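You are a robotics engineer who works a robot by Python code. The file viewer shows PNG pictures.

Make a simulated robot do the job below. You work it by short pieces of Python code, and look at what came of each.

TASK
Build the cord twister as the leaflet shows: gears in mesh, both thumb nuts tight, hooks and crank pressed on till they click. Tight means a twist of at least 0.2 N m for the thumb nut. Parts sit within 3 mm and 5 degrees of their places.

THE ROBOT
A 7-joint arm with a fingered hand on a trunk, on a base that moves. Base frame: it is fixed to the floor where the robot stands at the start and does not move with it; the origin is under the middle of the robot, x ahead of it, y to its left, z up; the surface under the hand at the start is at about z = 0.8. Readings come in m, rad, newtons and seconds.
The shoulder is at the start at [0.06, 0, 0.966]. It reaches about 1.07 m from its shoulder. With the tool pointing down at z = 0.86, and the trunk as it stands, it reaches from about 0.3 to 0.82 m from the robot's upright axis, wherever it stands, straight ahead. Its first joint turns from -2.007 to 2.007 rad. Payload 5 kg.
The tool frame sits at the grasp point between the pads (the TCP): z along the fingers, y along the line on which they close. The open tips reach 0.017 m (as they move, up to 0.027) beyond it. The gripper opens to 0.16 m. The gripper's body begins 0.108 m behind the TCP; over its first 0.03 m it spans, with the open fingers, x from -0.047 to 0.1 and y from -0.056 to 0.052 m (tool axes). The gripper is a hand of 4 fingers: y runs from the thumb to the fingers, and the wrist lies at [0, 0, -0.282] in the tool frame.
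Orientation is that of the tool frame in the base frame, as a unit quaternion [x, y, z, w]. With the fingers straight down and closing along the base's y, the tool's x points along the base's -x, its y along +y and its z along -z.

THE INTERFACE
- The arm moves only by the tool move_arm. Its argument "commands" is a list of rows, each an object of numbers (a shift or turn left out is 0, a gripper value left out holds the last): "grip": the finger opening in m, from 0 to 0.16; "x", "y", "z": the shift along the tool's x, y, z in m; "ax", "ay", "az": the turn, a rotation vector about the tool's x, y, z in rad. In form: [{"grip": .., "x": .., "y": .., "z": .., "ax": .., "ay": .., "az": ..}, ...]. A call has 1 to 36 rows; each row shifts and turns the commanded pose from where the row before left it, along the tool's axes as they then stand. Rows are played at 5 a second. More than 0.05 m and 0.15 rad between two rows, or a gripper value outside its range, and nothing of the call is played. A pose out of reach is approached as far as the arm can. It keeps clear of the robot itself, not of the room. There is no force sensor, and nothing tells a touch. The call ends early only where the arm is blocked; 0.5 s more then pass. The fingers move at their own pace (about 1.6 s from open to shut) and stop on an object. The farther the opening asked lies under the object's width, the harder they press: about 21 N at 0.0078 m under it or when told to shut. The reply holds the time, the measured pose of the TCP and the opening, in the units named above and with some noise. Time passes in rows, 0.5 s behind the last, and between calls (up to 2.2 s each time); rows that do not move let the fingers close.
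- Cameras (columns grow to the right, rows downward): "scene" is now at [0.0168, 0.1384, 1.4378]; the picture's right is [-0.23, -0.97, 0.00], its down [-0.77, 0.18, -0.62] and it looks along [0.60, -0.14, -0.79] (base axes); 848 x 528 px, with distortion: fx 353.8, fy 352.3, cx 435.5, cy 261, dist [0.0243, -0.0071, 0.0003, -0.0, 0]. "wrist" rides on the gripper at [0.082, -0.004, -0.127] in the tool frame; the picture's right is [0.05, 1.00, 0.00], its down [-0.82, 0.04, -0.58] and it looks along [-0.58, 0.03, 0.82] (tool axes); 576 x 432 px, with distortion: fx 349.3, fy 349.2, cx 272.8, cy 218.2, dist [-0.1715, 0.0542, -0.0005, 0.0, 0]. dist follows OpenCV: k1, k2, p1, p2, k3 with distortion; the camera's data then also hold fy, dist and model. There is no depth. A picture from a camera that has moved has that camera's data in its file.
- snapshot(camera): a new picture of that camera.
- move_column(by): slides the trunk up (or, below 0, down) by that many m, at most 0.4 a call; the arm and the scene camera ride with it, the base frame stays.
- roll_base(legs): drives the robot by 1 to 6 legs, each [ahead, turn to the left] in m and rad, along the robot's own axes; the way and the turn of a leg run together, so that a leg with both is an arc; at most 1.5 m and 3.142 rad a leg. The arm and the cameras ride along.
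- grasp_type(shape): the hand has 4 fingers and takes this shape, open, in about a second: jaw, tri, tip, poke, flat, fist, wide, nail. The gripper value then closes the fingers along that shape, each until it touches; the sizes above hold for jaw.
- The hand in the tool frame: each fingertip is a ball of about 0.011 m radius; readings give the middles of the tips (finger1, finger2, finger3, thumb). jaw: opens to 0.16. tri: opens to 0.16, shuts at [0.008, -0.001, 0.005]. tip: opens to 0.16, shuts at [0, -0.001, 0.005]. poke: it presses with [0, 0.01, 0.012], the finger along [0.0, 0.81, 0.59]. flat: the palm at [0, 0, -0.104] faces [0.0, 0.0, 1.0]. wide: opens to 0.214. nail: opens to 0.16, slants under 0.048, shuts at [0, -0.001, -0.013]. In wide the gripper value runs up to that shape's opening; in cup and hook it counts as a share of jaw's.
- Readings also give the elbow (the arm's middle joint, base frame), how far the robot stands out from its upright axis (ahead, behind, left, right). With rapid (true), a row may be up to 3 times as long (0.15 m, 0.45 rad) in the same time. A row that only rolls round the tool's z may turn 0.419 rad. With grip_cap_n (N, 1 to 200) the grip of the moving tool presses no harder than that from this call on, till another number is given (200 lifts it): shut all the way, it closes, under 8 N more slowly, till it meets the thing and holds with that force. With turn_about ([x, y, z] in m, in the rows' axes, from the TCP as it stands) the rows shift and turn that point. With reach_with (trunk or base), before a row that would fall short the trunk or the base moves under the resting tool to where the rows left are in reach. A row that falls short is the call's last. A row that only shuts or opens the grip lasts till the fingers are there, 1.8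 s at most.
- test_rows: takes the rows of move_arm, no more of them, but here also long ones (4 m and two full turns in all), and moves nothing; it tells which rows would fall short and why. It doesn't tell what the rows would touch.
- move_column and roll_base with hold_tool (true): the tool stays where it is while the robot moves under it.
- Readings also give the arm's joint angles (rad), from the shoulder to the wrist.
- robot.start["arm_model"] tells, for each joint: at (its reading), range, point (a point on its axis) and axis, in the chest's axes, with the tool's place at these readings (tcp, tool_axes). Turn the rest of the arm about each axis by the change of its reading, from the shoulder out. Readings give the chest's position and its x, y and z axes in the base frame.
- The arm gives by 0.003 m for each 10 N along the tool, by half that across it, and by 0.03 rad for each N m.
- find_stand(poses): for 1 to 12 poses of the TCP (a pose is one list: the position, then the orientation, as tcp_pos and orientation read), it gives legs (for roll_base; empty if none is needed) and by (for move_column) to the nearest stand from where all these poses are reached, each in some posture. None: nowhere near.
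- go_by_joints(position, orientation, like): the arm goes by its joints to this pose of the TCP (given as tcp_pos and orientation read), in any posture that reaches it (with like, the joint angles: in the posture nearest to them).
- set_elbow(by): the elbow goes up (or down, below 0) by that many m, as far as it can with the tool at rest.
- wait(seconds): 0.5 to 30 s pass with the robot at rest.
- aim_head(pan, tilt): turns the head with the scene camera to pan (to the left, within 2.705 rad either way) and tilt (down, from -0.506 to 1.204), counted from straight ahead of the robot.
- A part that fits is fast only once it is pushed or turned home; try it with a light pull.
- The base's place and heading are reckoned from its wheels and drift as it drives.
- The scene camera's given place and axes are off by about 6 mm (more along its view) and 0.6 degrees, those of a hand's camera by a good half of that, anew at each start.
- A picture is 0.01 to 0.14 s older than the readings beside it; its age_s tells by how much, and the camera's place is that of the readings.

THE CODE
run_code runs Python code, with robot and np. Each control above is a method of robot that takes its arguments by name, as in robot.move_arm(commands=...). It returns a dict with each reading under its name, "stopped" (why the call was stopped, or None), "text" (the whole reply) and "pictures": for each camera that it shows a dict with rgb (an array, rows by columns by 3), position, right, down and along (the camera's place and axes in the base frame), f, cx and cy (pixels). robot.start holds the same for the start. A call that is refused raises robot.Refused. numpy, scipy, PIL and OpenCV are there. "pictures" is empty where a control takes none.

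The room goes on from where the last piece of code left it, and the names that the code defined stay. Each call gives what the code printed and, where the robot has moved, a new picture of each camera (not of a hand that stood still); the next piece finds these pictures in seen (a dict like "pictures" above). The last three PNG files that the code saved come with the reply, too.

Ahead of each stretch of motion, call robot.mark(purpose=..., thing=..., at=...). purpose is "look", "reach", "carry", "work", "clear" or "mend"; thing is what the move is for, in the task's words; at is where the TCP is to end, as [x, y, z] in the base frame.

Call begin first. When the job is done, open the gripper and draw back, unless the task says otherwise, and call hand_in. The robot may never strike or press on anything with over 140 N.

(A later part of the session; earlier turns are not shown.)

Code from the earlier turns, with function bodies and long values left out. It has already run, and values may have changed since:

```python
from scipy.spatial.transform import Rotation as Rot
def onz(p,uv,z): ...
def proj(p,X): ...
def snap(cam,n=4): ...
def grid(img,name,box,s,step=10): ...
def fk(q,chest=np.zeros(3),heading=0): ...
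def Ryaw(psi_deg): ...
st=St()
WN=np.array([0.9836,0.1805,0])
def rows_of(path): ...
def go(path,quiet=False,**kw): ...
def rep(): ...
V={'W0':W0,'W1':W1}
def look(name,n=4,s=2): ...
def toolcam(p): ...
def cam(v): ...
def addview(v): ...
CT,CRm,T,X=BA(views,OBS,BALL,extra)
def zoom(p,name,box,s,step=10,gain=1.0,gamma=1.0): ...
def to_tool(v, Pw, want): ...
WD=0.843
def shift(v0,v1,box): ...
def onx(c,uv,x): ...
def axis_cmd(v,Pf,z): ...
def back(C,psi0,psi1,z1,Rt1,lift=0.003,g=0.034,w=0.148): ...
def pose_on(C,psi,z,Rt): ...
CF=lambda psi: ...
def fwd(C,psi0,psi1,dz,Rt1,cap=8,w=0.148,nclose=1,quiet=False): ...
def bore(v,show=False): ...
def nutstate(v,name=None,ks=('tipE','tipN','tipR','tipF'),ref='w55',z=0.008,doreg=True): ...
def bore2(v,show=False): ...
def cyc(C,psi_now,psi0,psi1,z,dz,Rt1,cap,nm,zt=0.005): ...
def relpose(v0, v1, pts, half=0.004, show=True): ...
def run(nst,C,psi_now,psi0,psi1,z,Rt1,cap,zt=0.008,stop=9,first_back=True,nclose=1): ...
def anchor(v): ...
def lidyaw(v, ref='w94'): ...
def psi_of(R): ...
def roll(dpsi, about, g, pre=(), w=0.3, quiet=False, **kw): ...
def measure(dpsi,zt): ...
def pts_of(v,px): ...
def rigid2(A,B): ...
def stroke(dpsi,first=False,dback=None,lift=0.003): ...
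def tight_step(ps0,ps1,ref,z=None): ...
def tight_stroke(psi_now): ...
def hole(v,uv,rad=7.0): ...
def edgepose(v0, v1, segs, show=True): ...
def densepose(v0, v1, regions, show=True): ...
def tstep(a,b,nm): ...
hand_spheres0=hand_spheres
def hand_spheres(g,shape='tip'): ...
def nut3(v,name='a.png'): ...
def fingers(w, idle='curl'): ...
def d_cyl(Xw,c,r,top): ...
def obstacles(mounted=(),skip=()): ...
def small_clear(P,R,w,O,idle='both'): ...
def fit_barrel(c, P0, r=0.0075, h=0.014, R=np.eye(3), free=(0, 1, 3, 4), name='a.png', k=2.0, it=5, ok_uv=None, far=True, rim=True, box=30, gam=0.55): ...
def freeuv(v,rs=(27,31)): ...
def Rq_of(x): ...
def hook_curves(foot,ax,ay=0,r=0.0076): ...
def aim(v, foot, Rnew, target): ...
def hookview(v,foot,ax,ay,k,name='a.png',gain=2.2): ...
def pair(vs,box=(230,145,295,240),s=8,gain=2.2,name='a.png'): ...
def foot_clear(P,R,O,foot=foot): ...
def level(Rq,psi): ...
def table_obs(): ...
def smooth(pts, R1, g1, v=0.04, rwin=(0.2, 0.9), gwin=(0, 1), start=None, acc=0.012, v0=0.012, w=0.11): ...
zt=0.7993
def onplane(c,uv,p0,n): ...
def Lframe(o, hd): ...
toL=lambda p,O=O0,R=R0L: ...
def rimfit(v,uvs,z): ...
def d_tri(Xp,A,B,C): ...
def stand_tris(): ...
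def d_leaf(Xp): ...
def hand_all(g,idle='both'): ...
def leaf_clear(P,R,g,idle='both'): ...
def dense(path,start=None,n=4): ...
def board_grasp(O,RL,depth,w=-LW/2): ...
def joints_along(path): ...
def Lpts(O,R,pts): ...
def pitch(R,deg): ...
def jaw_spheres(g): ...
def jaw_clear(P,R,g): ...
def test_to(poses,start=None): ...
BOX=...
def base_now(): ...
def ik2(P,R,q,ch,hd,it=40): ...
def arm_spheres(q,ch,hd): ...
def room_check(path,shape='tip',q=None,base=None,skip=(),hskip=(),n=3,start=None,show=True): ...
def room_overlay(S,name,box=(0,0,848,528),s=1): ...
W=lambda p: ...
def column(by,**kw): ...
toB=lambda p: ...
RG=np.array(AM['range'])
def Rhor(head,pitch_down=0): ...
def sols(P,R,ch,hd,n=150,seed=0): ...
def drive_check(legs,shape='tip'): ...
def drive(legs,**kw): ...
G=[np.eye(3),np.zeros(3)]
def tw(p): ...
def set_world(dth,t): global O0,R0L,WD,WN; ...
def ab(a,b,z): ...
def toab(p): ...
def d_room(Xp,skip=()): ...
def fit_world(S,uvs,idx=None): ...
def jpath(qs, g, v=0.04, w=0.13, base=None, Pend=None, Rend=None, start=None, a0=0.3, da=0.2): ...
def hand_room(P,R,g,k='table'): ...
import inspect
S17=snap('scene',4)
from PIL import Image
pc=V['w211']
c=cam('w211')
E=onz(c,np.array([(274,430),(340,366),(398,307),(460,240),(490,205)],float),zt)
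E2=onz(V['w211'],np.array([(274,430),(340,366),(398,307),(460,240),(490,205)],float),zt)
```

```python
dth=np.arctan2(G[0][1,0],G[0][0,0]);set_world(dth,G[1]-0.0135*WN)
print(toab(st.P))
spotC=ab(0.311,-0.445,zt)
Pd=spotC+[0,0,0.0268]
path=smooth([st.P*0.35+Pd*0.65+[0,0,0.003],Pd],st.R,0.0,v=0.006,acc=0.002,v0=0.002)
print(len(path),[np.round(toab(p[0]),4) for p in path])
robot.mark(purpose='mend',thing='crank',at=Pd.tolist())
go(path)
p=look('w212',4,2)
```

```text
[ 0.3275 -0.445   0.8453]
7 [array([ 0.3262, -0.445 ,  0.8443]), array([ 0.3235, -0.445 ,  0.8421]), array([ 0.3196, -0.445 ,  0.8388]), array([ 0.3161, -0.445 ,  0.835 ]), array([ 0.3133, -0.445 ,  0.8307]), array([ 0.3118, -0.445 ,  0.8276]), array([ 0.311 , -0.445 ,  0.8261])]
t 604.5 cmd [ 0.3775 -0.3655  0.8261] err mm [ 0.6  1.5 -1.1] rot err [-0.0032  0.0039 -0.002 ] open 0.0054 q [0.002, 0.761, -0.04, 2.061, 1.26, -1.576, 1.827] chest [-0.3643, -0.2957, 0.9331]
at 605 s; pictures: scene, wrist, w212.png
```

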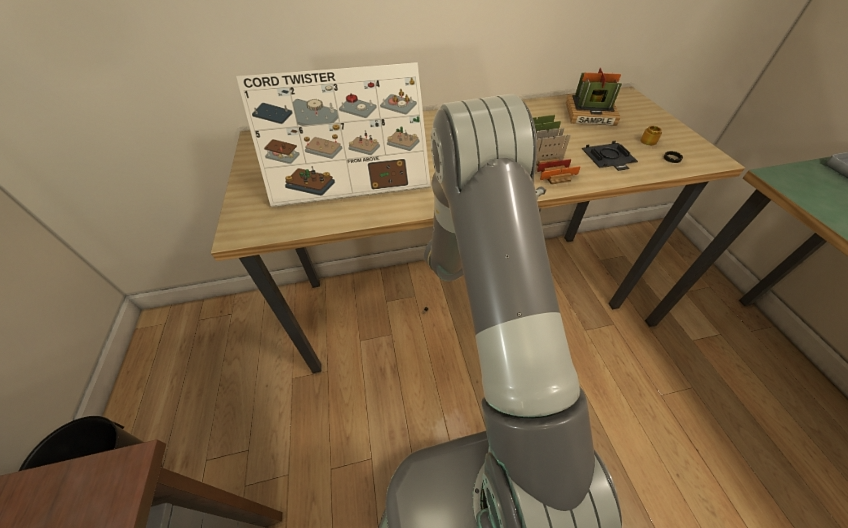

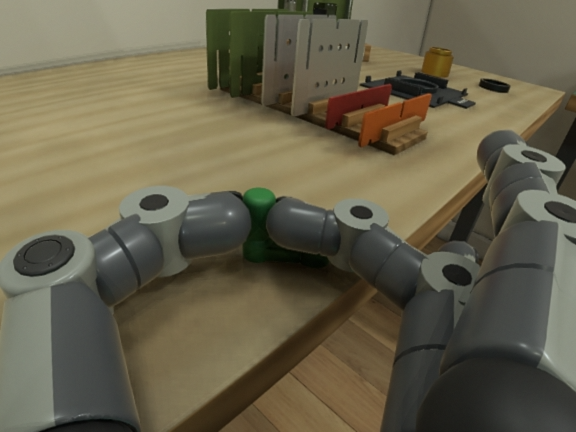

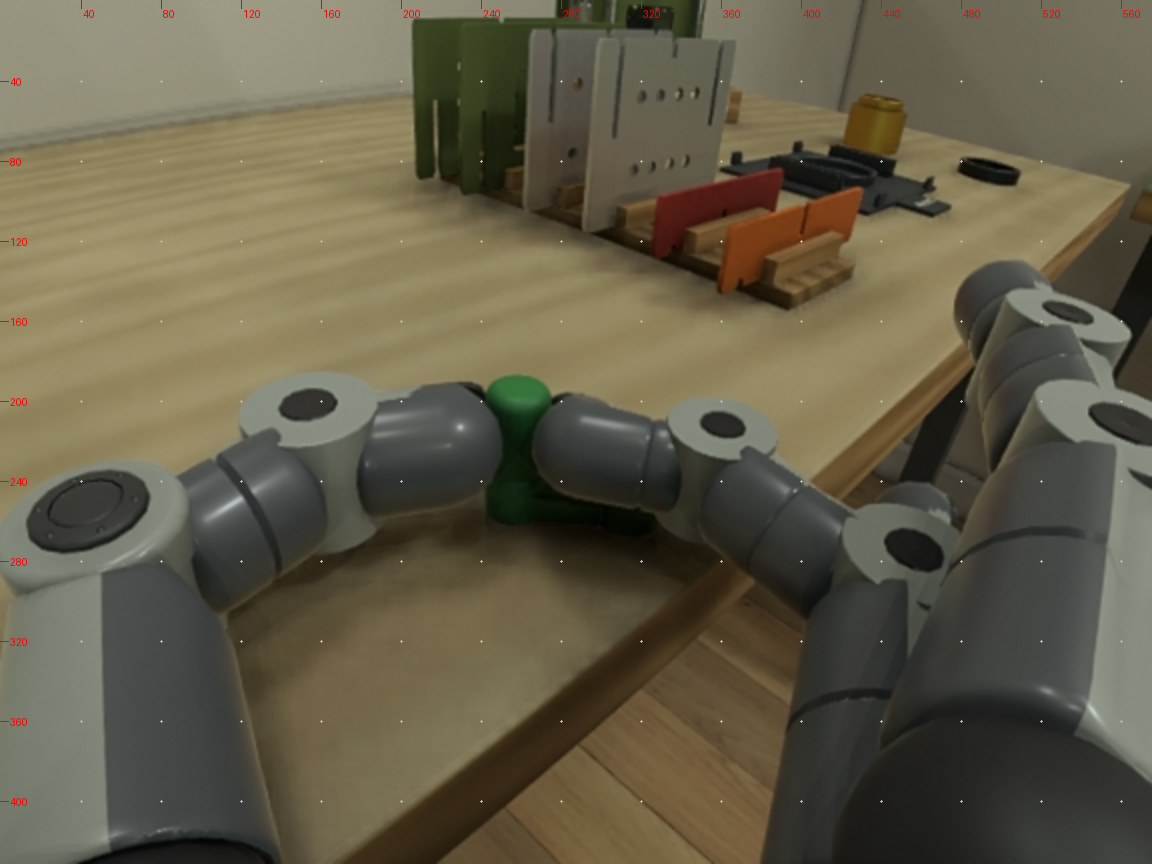

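```python
p=snap('wrist',10)
im=p['rgb'][180:290,220:360].astype(float)
im=255*(im/255)**0.55
Image.fromarray(im.astype(np.uint8)).resize((1260,990),Image.BICUBIC).save('z1.png')
addview('w212')
c=cam('w212')
# crank's foot points if it stood on the table
print(toab(onz(c,(257,261),zt)),toab(onz(c,(315,267),zt)))
tc=toolcam(V['w212'])
for x in (-0.022,-0.025,-0.028): print(x,onx(tc,(257,261),x),onx(tc,(315,267),x))
print(T['w212'][0])
```

```text
[ 0.3085 -0.4387  0.7993] [ 0.288  -0.4556  0.7993]
-0.022 [-0.022  -0.0021 -0.0109] [-0.022   0.0233 -0.0135]
-0.025 [-0.025  -0.0022 -0.0076] [-0.025   0.024  -0.0102]
-0.028 [-0.028  -0.0022 -0.0043] [-0.028   0.0247 -0.007 ]
[ 0.3781 -0.3651  0.8254]
at 605 s; pictures: z1.png
```

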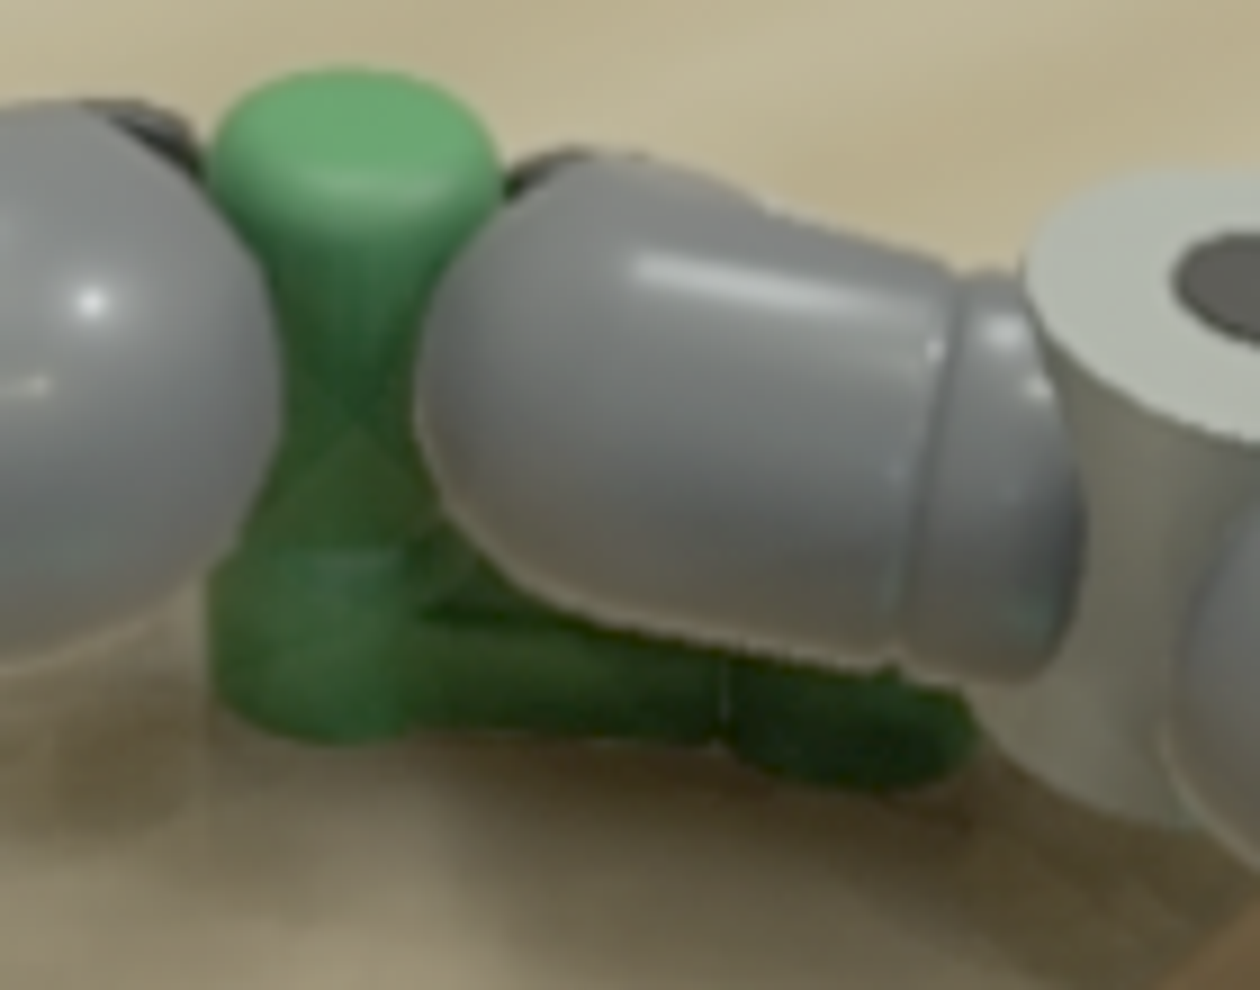

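```python
P1=st.P+[0,0,-0.0012]
robot.mark(purpose='mend',thing='crank',at=P1.tolist())
go([(P1,st.R,0.0)],quiet=True)
robot.mark(purpose='clear',thing='crank',at=(P1+[0,0,0.03]).tolist())
go([(P1,st.R,0.026)],grip_cap_n=200)
p=look('w213',4,2)
```

```text
t 606.9 cmd [ 0.3775 -0.3655  0.8249] err mm [ 1.1 -0.9 -0.8] rot err [-0.0019  0.0035 -0.0007] open 0.0261 q [0.002, 0.766, -0.04, 2.059, 1.26, -1.578, 1.829] chest [-0.3643, -0.2958, 0.9331]
at 607 s; pictures: scene, wrist, w213.png
```

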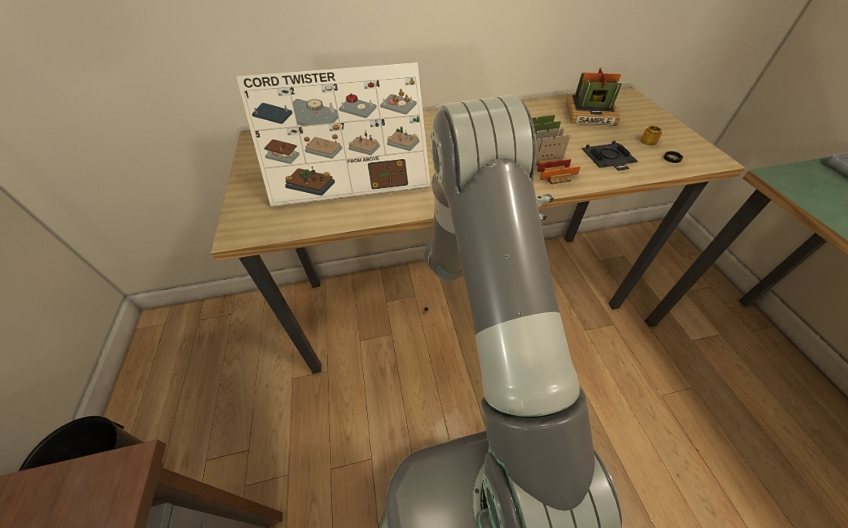

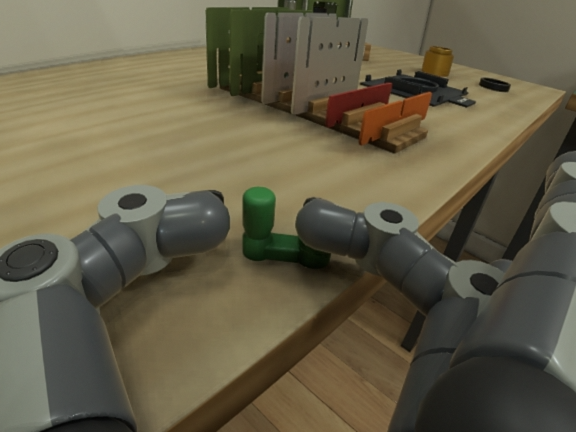

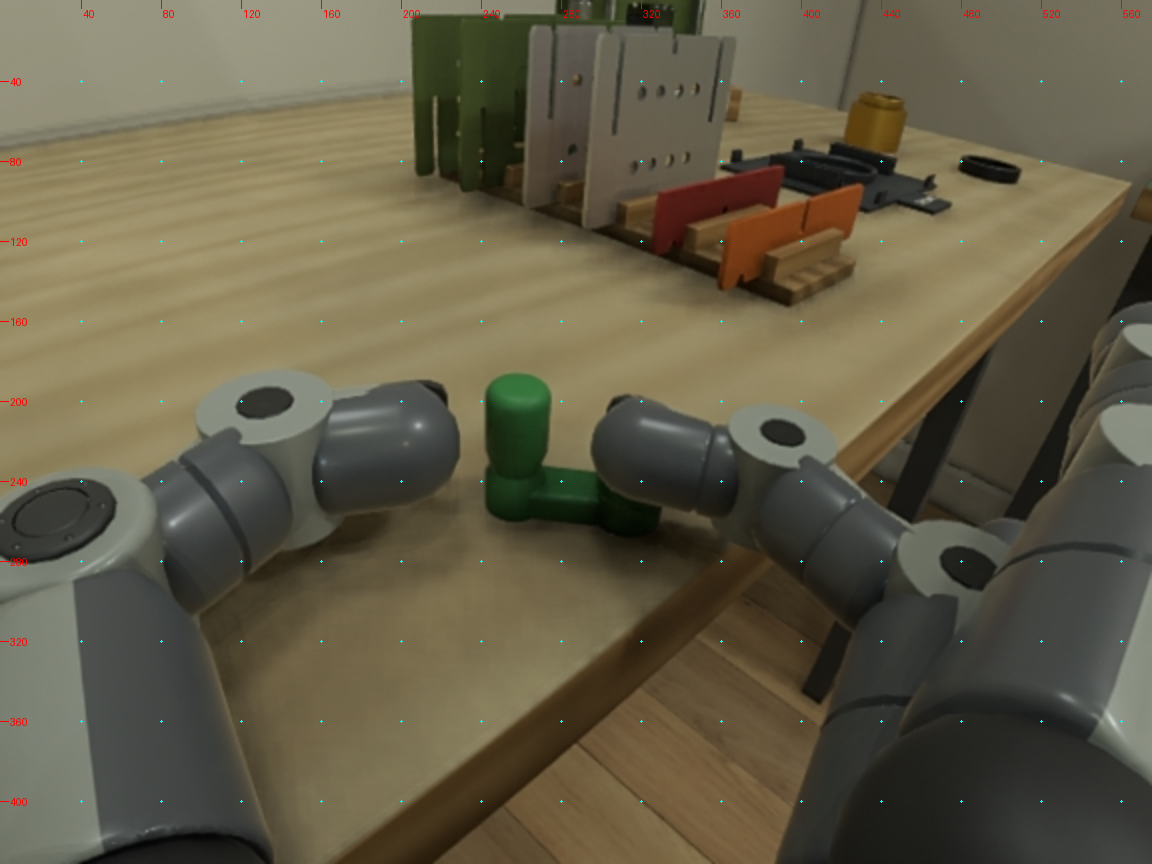

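```python
addview('w213');c=cam('w213')
print('crank feet',toab(onz(c,(257,259.5),zt)),toab(onz(c,(315,267),zt)))
ch,hd=base_now();fw=np.array([np.cos(hd),np.sin(hd),0]);lf=np.array([-fw[1],fw[0],0])
hk=onz(S17,(426,309.5),0.008);print('hook',hk,toab(hk),(hk-ch)@fw,(hk-ch)@lf)
def Rtilt(psi,th,rho=0):
    # tool down with yaw psi, leaning by th toward tool +x (wrist moves that way), and rolled by rho (finger side up)
    R=Ryaw(psi);return Rot.from_rotvec(R[:,0]*np.radians(-rho)).as_matrix()@R@Rot.from_rotvec([0,np.radians(-th),0]).as_matrix()
R=Rtilt(-25,9,2);print(np.round(R,3))
qA=np.array([-0.3,1.1,-0.05,2.35,0.4,-0.95,0.3])
Pc=ch+0.52*fw-0.03*lf;Pc[2]=0.63
q1=ik2(Pc,R,qA*[0,1,0,1,0,1,1],ch,hd);print(np.round(q1,2),fk(q1,ch,hd)[2][3])
ch2=ch+0.2*fw;ch2[2]=0.45
q2=ik2(np.r_[hk[:2],0.002],R,q1,ch2,hd);print(np.round(q2,2),toab(fk(q2,ch2,hd)[2][3]))
print(RG)
```

```text
crank feet [ 0.3085 -0.4398  0.7993] [ 0.2875 -0.4558  0.7993]
hook [ 0.5551 -0.1569  0.008 ] [ 0.525  -0.2741  0.008 ] 0.9285792300345236 -0.04761393668622894
[[-0.893  0.422  0.156]
 [ 0.422  0.906 -0.035]
 [-0.156  0.035 -0.987]]
[ 0.1   0.51  0.08  2.21 -0.44  0.33 -0.71] [-0.0832 -0.258   1.2512]
[ 0.13  1.14  0.13  1.39 -0.51  0.57 -0.85] [ 0.2218 -0.2729  0.5755]
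[[-1.9548  1.9548]
 [-0.3142  2.7053]
 [-2.5656  2.5656]
 [ 0.0349  2.5656]
 [-2.8623  2.8623]
 [-2.8623  2.8623]
 [-3.002   3.002 ]]
at 607 s; pictures: none, as the robot has not moved
```

```python
q0=np.array(st.r['joint angles'])
Pu=st.P+[0,0,0.028]-0.006*st.R[:,2];qu=ik2(Pu,st.R,q0,ch,hd)
Pb=st.P+[0,0,0.05]-0.075*WN;qb=ik2(Pb,st.R,qu,ch,hd);print(np.round(qu,2),np.round(qb,2))
Rf=Rtilt(-25,9,2)
Pc=ch+0.56*fw-0.04*lf;Pc[2]=0.63
q1=ik2(Pc,Rf,q1,ch,hd);print(np.round(q1,2))
for t in np.linspace(0,1,11):
    q=qb*(1-t)+q1*t;P,R,pts,_=fk(q,ch,hd);print(round(t,1),np.round(toab(P),3),np.round(R[:,2],2),np.round(toab(pts[5]),2))
```

```text
[-0.    0.69 -0.03  2.09  1.27 -1.55  1.78] [-0.01  0.55 -0.05  2.32  1.27 -1.62  1.88]
[ 0.14  0.57  0.11  2.09 -0.45  0.41 -0.77]
0.0 [ 0.236 -0.445  0.875] [ 0.83 -0.56  0.  ] [ 0.04 -0.25  0.87]
0.1 [ 0.264 -0.419  0.841] [ 0.88 -0.46 -0.13] [ 0.04 -0.25  0.88]
0.2 [ 0.285 -0.388  0.807] [ 0.91 -0.34 -0.26] [ 0.05 -0.25  0.88]
0.3 [ 0.298 -0.353  0.773] [ 0.9  -0.21 -0.39] [ 0.06 -0.25  0.88]
0.4 [ 0.3   -0.318  0.742] [ 0.85 -0.09 -0.51] [ 0.07 -0.25  0.89]
0.5 [ 0.292 -0.287  0.712] [ 0.78  0.01 -0.63] [ 0.08 -0.25  0.89]
0.6 [ 0.275 -0.263  0.685] [ 0.67  0.08 -0.74] [ 0.08 -0.25  0.89]
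0.7 [ 0.25  -0.248  0.663] [ 0.55  0.11 -0.83] [ 0.09 -0.25  0.9 ]
0.8 [ 0.22  -0.244  0.645] [ 0.41  0.1  -0.9 ] [ 0.1  -0.25  0.9 ]
0.9 [ 0.188 -0.251  0.634] [ 0.28  0.05 -0.96] [ 0.11 -0.25  0.9 ]
1.0 [ 0.156 -0.27   0.63 ] [ 0.16 -0.03 -0.99] [ 0.12 -0.25  0.91]
at 607 s; pictures: none, as the robot has not moved
```

```python
q1f=q1+[0,0,0,0,np.pi,0,np.pi];q1f[5]*=-1
q1f[2]=0.25;q1f=ik2(Pc,Rf,q1f,ch,hd);print(np.round(q1f,2))
for t in np.linspace(0,1,11):
    q=qb*(1-t)+q1f*t;P,R,pts,_=fk(q,ch,hd);print(round(t,1),np.round(toab(P),3),np.round(R[:,2],2),np.round(toab(pts[5]),2))
path=jpath([q0,qu,qb,qb*0.5+q1f*0.5,q1f],0.026,v=0.045,w=0.13,Pend=Pc,Rend=Rf,a0=0.12,da=0.12)
print(len(path));room_check(path,'tip')
for p_ in path[:12]: print(np.round(toab(p_[0]),3),np.round(to_tool(p_[0],p_[1],spotC+[0,0,0.032]),3) if False else np.round((spotC+[0,0,0.032]-p_[0])@p_[1],3))
print(robot.test_rows(commands=rows_of(path))['text'])
```

```text
[ 0.17  0.57  0.14  2.09  2.86 -0.41  2.61]
0.0 [ 0.236 -0.445  0.875] [ 0.83 -0.56  0.  ] [ 0.04 -0.25  0.87]
0.1 [ 0.205 -0.475  0.842] [ 0.71 -0.69 -0.13] [ 0.04 -0.25  0.88]
0.2 [ 0.171 -0.491  0.805] [ 0.58 -0.77 -0.26] [ 0.05 -0.25  0.88]
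0.3 [ 0.139 -0.492  0.768] [ 0.44 -0.8  -0.41] [ 0.06 -0.25  0.88]
0.4 [ 0.113 -0.479  0.731] [ 0.31 -0.78 -0.55] [ 0.07 -0.25  0.89]
0.5 [ 0.094 -0.454  0.697] [ 0.2  -0.71 -0.68] [ 0.08 -0.25  0.89]
0.6 [ 0.085 -0.42   0.669] [ 0.12 -0.6  -0.79] [ 0.08 -0.25  0.89]
0.7 [ 0.087 -0.381  0.647] [ 0.07 -0.46 -0.88] [ 0.09 -0.25  0.9 ]
0.8 [ 0.1   -0.34   0.633] [ 0.06 -0.31 -0.95] [ 0.1  -0.25  0.9 ]
0.9 [ 0.124 -0.302  0.627] [ 0.09 -0.17 -0.98] [ 0.11 -0.25  0.9 ]
1.0 [ 0.156 -0.27   0.63 ] [ 0.16 -0.03 -0.99] [ 0.12 -0.25  0.91]
35
{'hand-table': (9, 0), 'hand-kit': (72, 0), 'arm-table': (92, 0), 'hand-leaf': (98, 0)} 
 q end [ 0.28  0.59  0.26  2.09  2.69 -0.44  2.77] min [-0.01  0.49 -0.05  2.06  1.27 -1.63  1.78] max [ 0.28  0.76  0.26  2.43  2.69 -0.44  2.77] elbow [-0.06 -0.29  1.23]
[ 0.311 -0.444  0.83 ] [0.001 0.001 0.001]
[ 0.31  -0.442  0.84 ] [-0.009  0.001  0.003]
[ 0.306 -0.439  0.855] [-0.024  0.001  0.008]
[ 0.292 -0.437  0.87 ] [-0.038 -0.008  0.019]
[ 0.267 -0.439  0.877] [-0.046 -0.027  0.036]
[ 0.236 -0.443  0.876] [-0.045 -0.052  0.054]
[ 0.202 -0.454  0.87 ] [-0.041 -0.085  0.068]
[ 0.172 -0.469  0.858] [-0.036 -0.121  0.069]
[ 0.152 -0.482  0.845] [-0.035 -0.149  0.059]
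[ 0.137 -0.491  0.831] [-0.037 -0.17   0.045]
[ 0.125 -0.497  0.816] [-0.042 -0.187  0.028]
[ 0.115 -0.5    0.801] [-0.049 -0.2    0.011]
every row is in reach
fingertips at the last pose, as now bent (base frame): [[0.217, -0.098, 0.644], [0.201, -0.202, 0.642], [0.269, -0.126, 0.65], [0.18, -0.247, 0.643]]
at 607 s; pictures: scene, wrist
```

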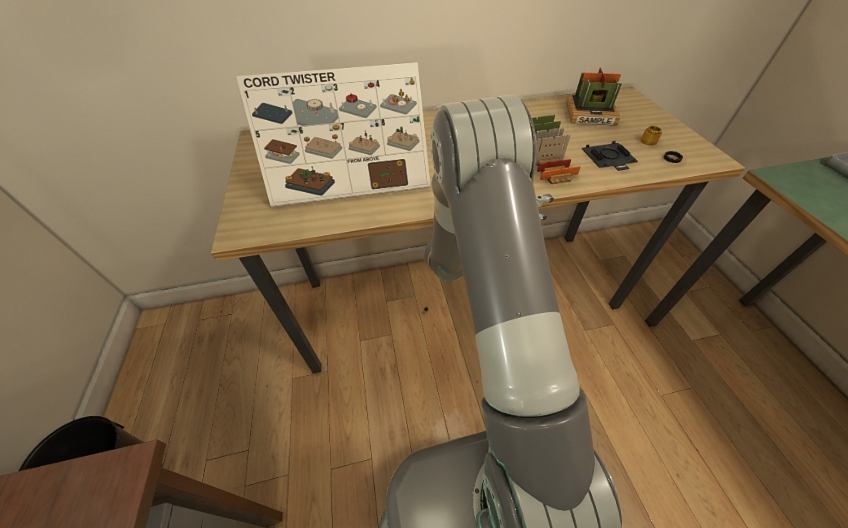

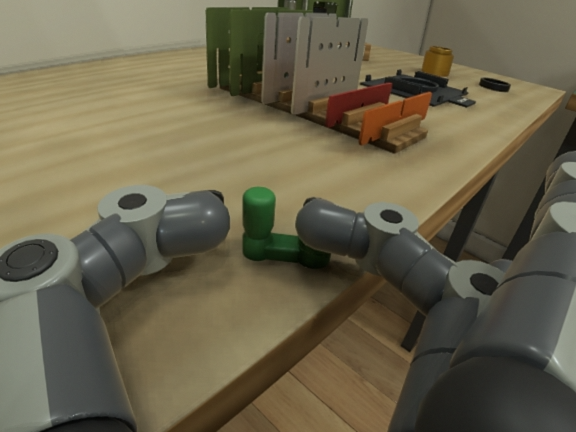

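```python
P0=st.P.copy()
Pend=P0+[0,0,0.035]-0.122*WN
path=smooth([P0+[0,0,0.022]-0.003*st.R[:,2],P0+[0,0,0.036]-0.03*WN,Pend],st.R,0.026,v=0.03,acc=0.005,v0=0.005)
for p_ in path: print(np.round(toab(p_[0]),3),np.round((spotC+[0,0,0.032]-p_[0])@p_[1],3))
m,qe=room_check(path,'tip')
```

```text
[ 0.311 -0.444  0.83 ] [0.002 0.001 0.   ]
[ 0.311 -0.443  0.839] [-0.008  0.001  0.001]
[ 0.304 -0.443  0.852] [-0.021 -0.003  0.006]
[ 0.287 -0.445  0.86 ] [-0.028 -0.017  0.017]
[ 0.262 -0.446  0.863] [-0.031 -0.035  0.034]
[ 0.238 -0.446  0.863] [-0.031 -0.052  0.051]
[ 0.218 -0.446  0.862] [-0.031 -0.066  0.065]
[ 0.204 -0.445  0.861] [-0.03  -0.076  0.076]
[ 0.194 -0.445  0.86 ] [-0.029 -0.083  0.083]
[ 0.189 -0.445  0.86 ] [-0.029 -0.086  0.086]
{'hand-table': (9, 0), 'hand-kit': (72, 0), 'arm-table': (92, 0), 'hand-leaf': (98, 0)} 
 q end [-0.02  0.55 -0.06  2.44  1.3  -1.73  2.02] min [-0.02  0.55 -0.06  2.06  1.26 -1.73  1.79] max [-0.    0.76 -0.03  2.44  1.3  -1.55  2.02] elbow [-0.07 -0.23  1.24]
at 607 s; pictures: none, as the robot has not moved
```

```python
robot.mark(purpose='clear',thing='crank',at=Pend.tolist())
go(path)
p=look('w214',3,2)
```

```text
t 609.2 cmd [ 0.2578 -0.3887  0.8599] err mm [ 0.8 -0.4  0.1] rot err [-0.0009  0.0018  0.0038] open 0.0261 q [-0.01, 0.548, -0.061, 2.442, 1.286, -1.726, 2.016] chest [-0.3644, -0.2957, 0.9327]
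at 609 s; pictures: scene, wrist, w214.png
```

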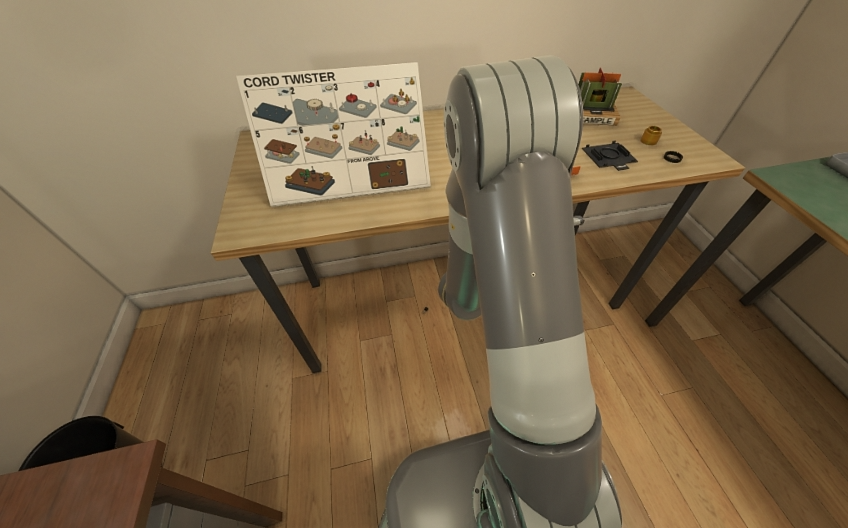

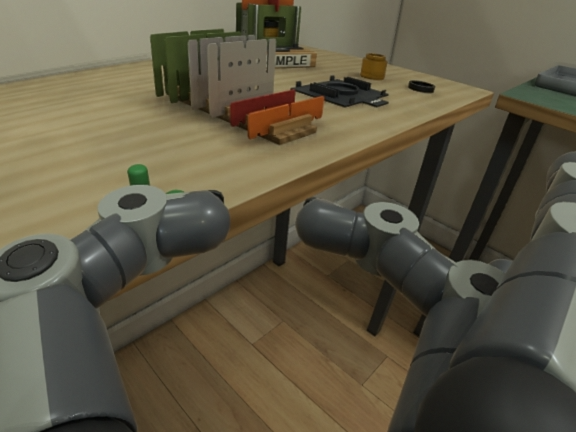

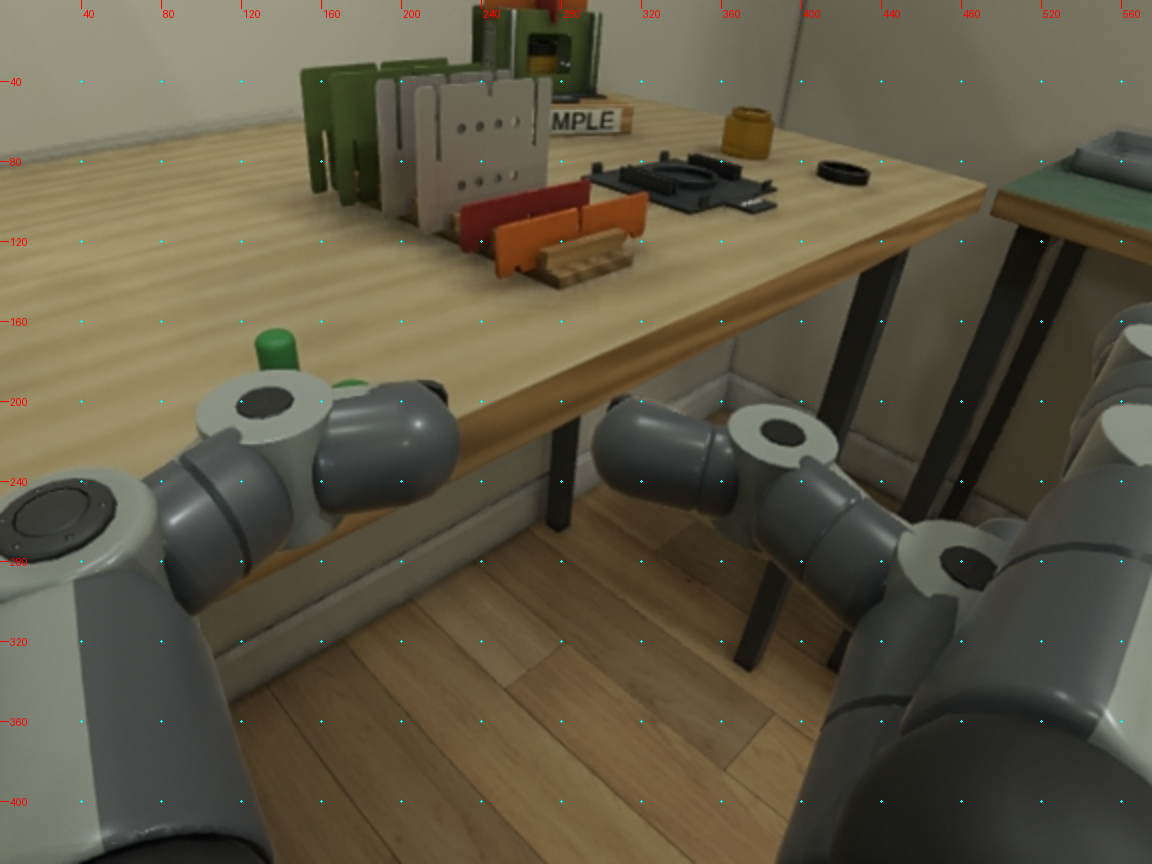

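```python
robot.mark(purpose='mend',thing='hook',at=(st.P+[0,0,-0.4]).tolist())
column(-0.4)
S18=snap('scene',8)
Image.fromarray(S18['rgb']).resize((1696,1056),Image.LANCZOS).save('S18.png')
print(proj(S18,hk))
```

```text
chest [-0.3639, -0.2947, 0.5347] tcp [0.2586, -0.3904, 0.4598]
[423.8946 251.9991]
at 615 s; pictures: scene, wrist, S18.png
```

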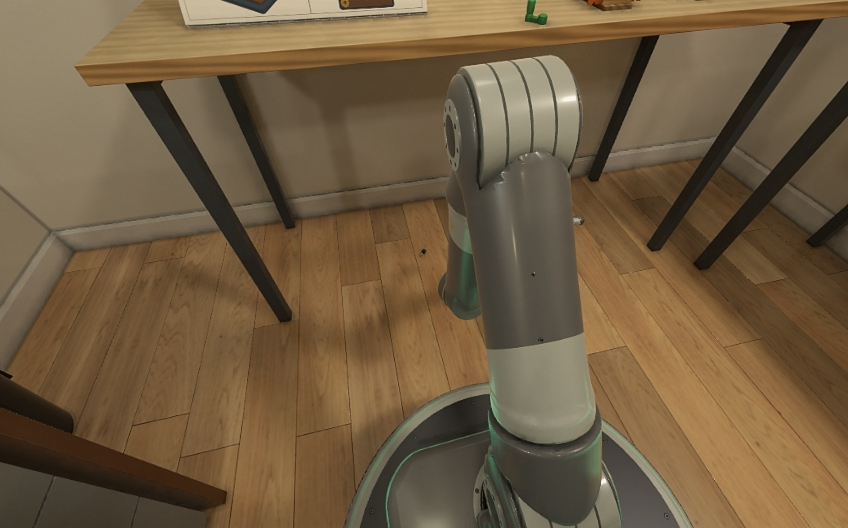

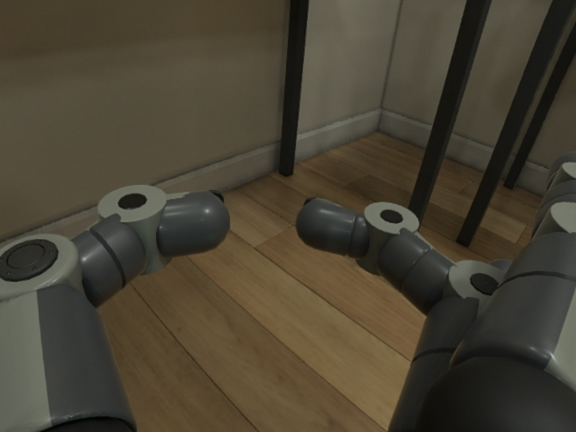

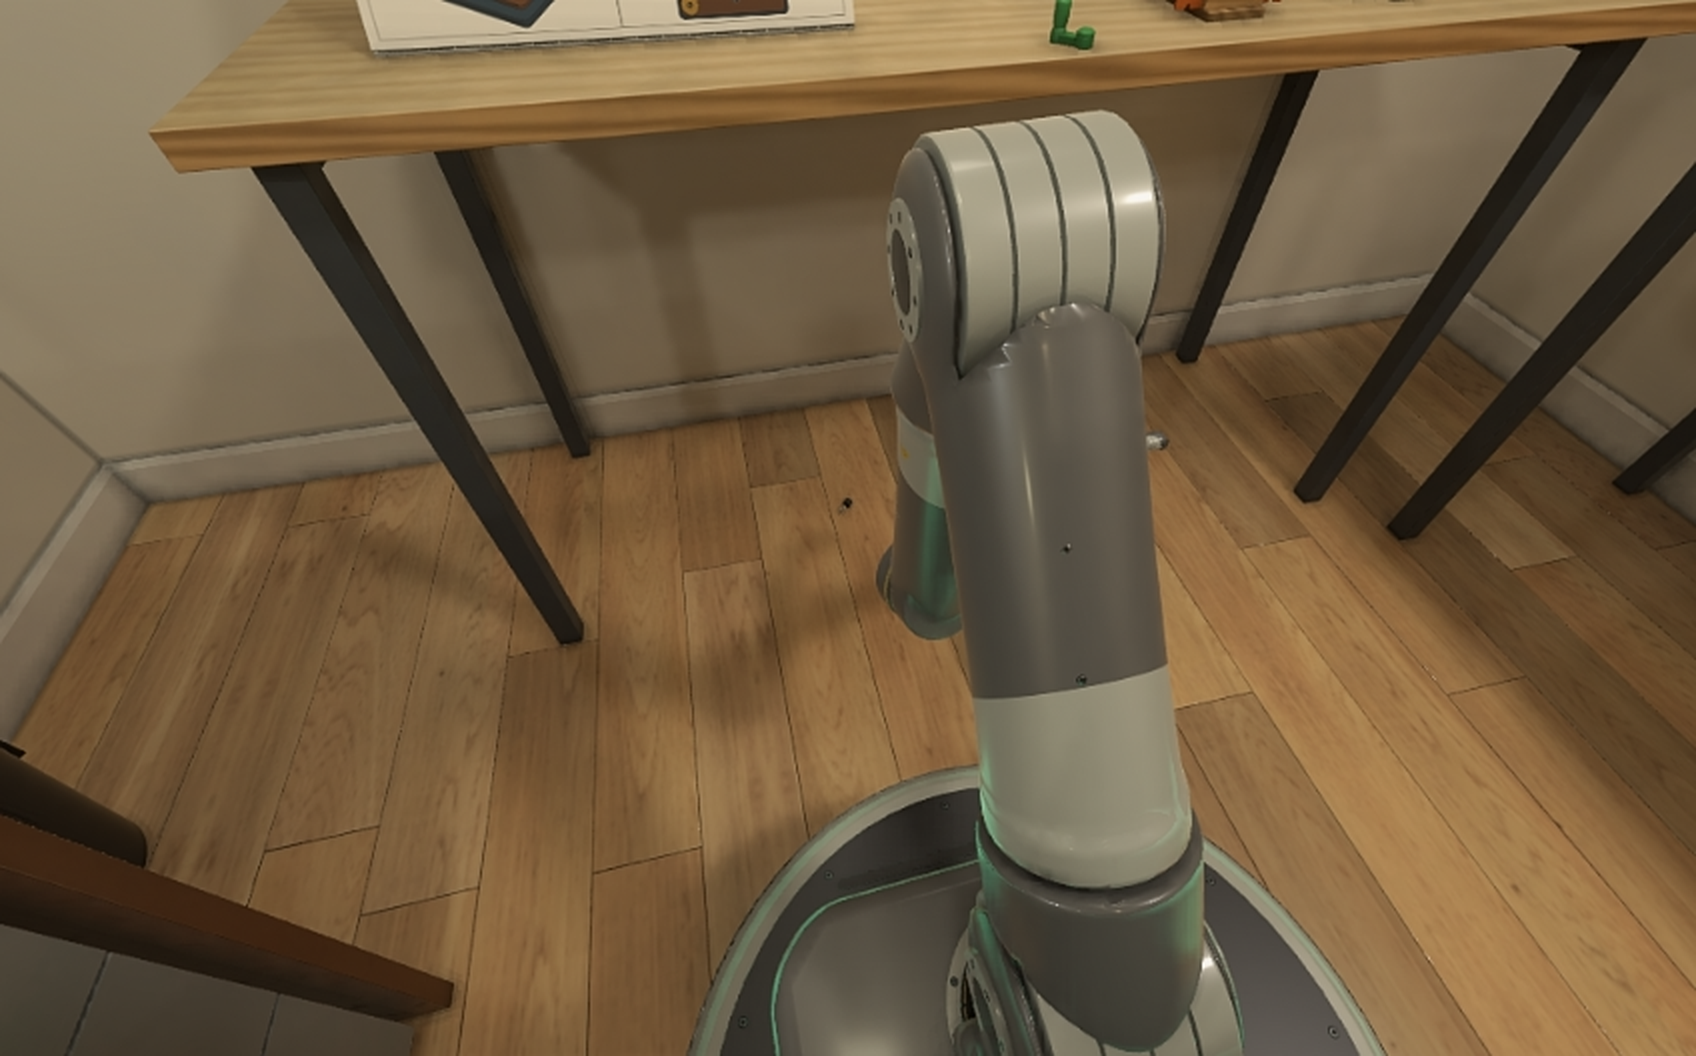

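```python
S18=snap('scene',16)
grid(S18['rgb'],'z1.png',(405,235,441,271),26,step=5)
print(S18['position'])
```

```text
[-0.3722 -0.1572  1.0101]
at 615 s; pictures: z1.png
```

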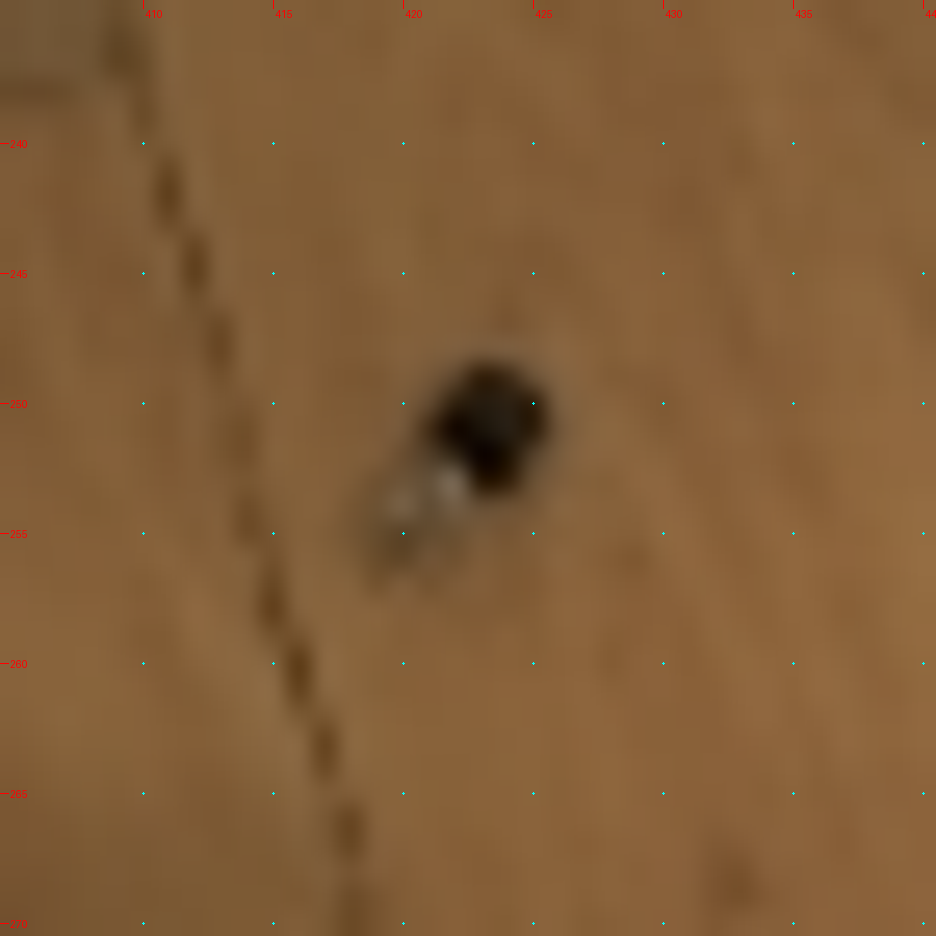

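```python
hk=onz(S18,(423.2,250.8),0.008);hw=onz(S18,(420.3,254.8),0.005);print(hk,np.degrees(np.arctan2(*(hw-hk)[[1,0]])),np.linalg.norm(hw-hk))
ch,hd=base_now();fw=np.array([np.cos(hd),np.sin(hd),0]);lf=np.array([-fw[1],fw[0],0]);print((hk-ch)@fw,(hk-ch)@lf)
D=0.18
Rf=Rtilt(-28,9,2)
Ph=np.r_[hk[:2],0.0]-0.075*Rf[:,2]-D*fw
qh=ik2(Ph,Rf,np.array([0.0,1.1,0.0,1.4,-0.3,0.6,-0.8]),ch,hd);print(np.round(qh,2))
qg=ik2(np.r_[hk[:2],0.002]-D*fw,Rf,qh,ch,hd);print(np.round(qg,2))
q0=np.array(st.r['joint angles'])
def jcheck(qa,qb,ch,hd):
    best={}
    for t in np.linspace(0,1,41):
        q=qa*(1-t)+qb*t;A,el=arm_spheres(q,ch,hd);P,R,_,_=fk(q,ch,hd);H=hand_all(0.026);H=np.c_[H[:,:3]@R.T+P,H[:,3]]
        for nm,S in (('arm',A),('hand',H)):
            for k,d in d_room(S[:,:3]).items(): best[nm+'-'+k]=min(best.get(nm+'-'+k,9),(d-S[:,3]).min())
    print({k:int(v*1e3) for k,v in best.items() if v<0.25})
jcheck(q0,qh,ch,hd);jcheck(qh,qg,ch+D*fw,hd)
for t in np.linspace(0,1,6): print(np.round(toab(fk(q0*(1-t)+qh*t,ch,hd)[0]),3))
```

```text
[ 0.5615 -0.1544  0.008 ] 146.6826944421758 0.021430712031069964
0.9348069105456835 -0.04743802326738026
[ 0.05  1.19  0.03  1.3  -0.34  0.6  -0.91]
[ 0.06  1.38  0.03  1.12 -0.34  0.59 -0.92]
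{'arm-table': 159, 'hand-table': 205, 'hand-floor': 52}
{'arm-table': 5, 'arm-floor': 210, 'arm-leaf': 145, 'hand-wall': 201, 'hand-floor': -12}
[ 0.189 -0.446  0.462]
[ 0.291 -0.398  0.365]
[ 0.361 -0.329  0.271]
[ 0.386 -0.27   0.187]
[ 0.374 -0.247  0.119]
[ 0.341 -0.269  0.074]
at 615 s; pictures: none, as the robot has not moved
```

```python
D=0.15
Rf=Rtilt(-30,9,2)
Ph=np.r_[hk[:2],0.0]-0.075*Rf[:,2]-D*fw
qh=ik2(Ph,Rf,qh,ch,hd);print(np.round(qh,2))
qg=ik2(np.r_[hk[:2],0.002]-D*fw,Rf,qh,ch,hd);print(np.round(qg,2))
jcheck(q0,qh,ch,hd);jcheck(qh,qg,ch+D*fw,hd)
robot.mark(purpose='mend',thing='hook',at=(Ph+D*fw).tolist())
r=robot.go_by_joints(position=Ph.tolist(),orientation=Rot.from_matrix(Rf).as_quat().tolist(),like=qh.tolist())
st.r=r;st.P=Ph.copy();st.R=Rf.copy();print(r['stopped']);rep()
```

```text
[ 0.04  1.26  0.02  1.14 -0.35  0.7  -0.93]
[ 0.05  1.45  0.02  0.94 -0.35  0.71 -0.95]
{'arm-table': 158, 'hand-table': 203, 'hand-floor': 52}
{'arm-table': 40, 'arm-floor': 210, 'arm-leaf': 179, 'hand-wall': 198, 'hand-floor': -12}
None
t 619.6 cmd [ 0.4031 -0.1807  0.074 ] err mm [ 1.1 -0.2  0.2] rot err [-0.0004  0.0007 -0.0055] open 0.0261 q [0.049, 1.26, 0.037, 1.136, -0.374, 0.71, -0.913] chest [-0.3638, -0.2947, 0.5342]
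at 620 s; pictures: scene, wrist
```

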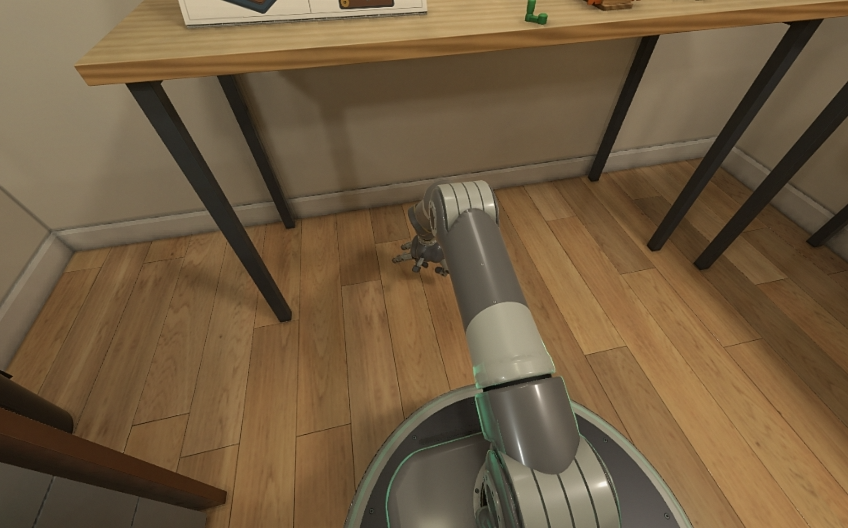

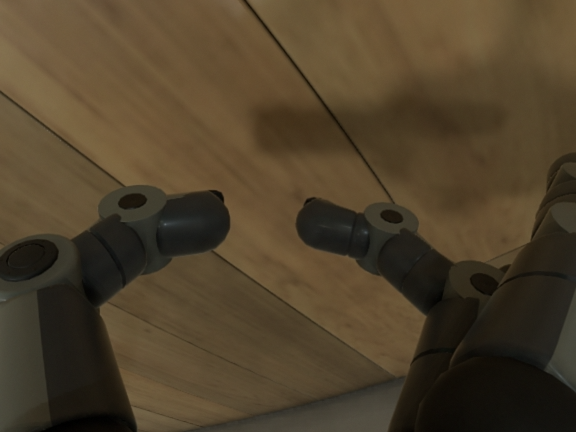

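```python
look('w215',3,0)
drive_check([[0.15,0]])
drive([[0.15,0]])
p=look('w216',8,2)
```

```text
{'arm-table': 40, 'arm-leaf': 180, 'hand-floor': 54, 'base-desk': 162}
base [-0.2192, -0.2646, 0.198] tcp [0.5477, -0.1487, 0.0752] 621.0
at 621 s; pictures: scene, wrist, w216.png
```

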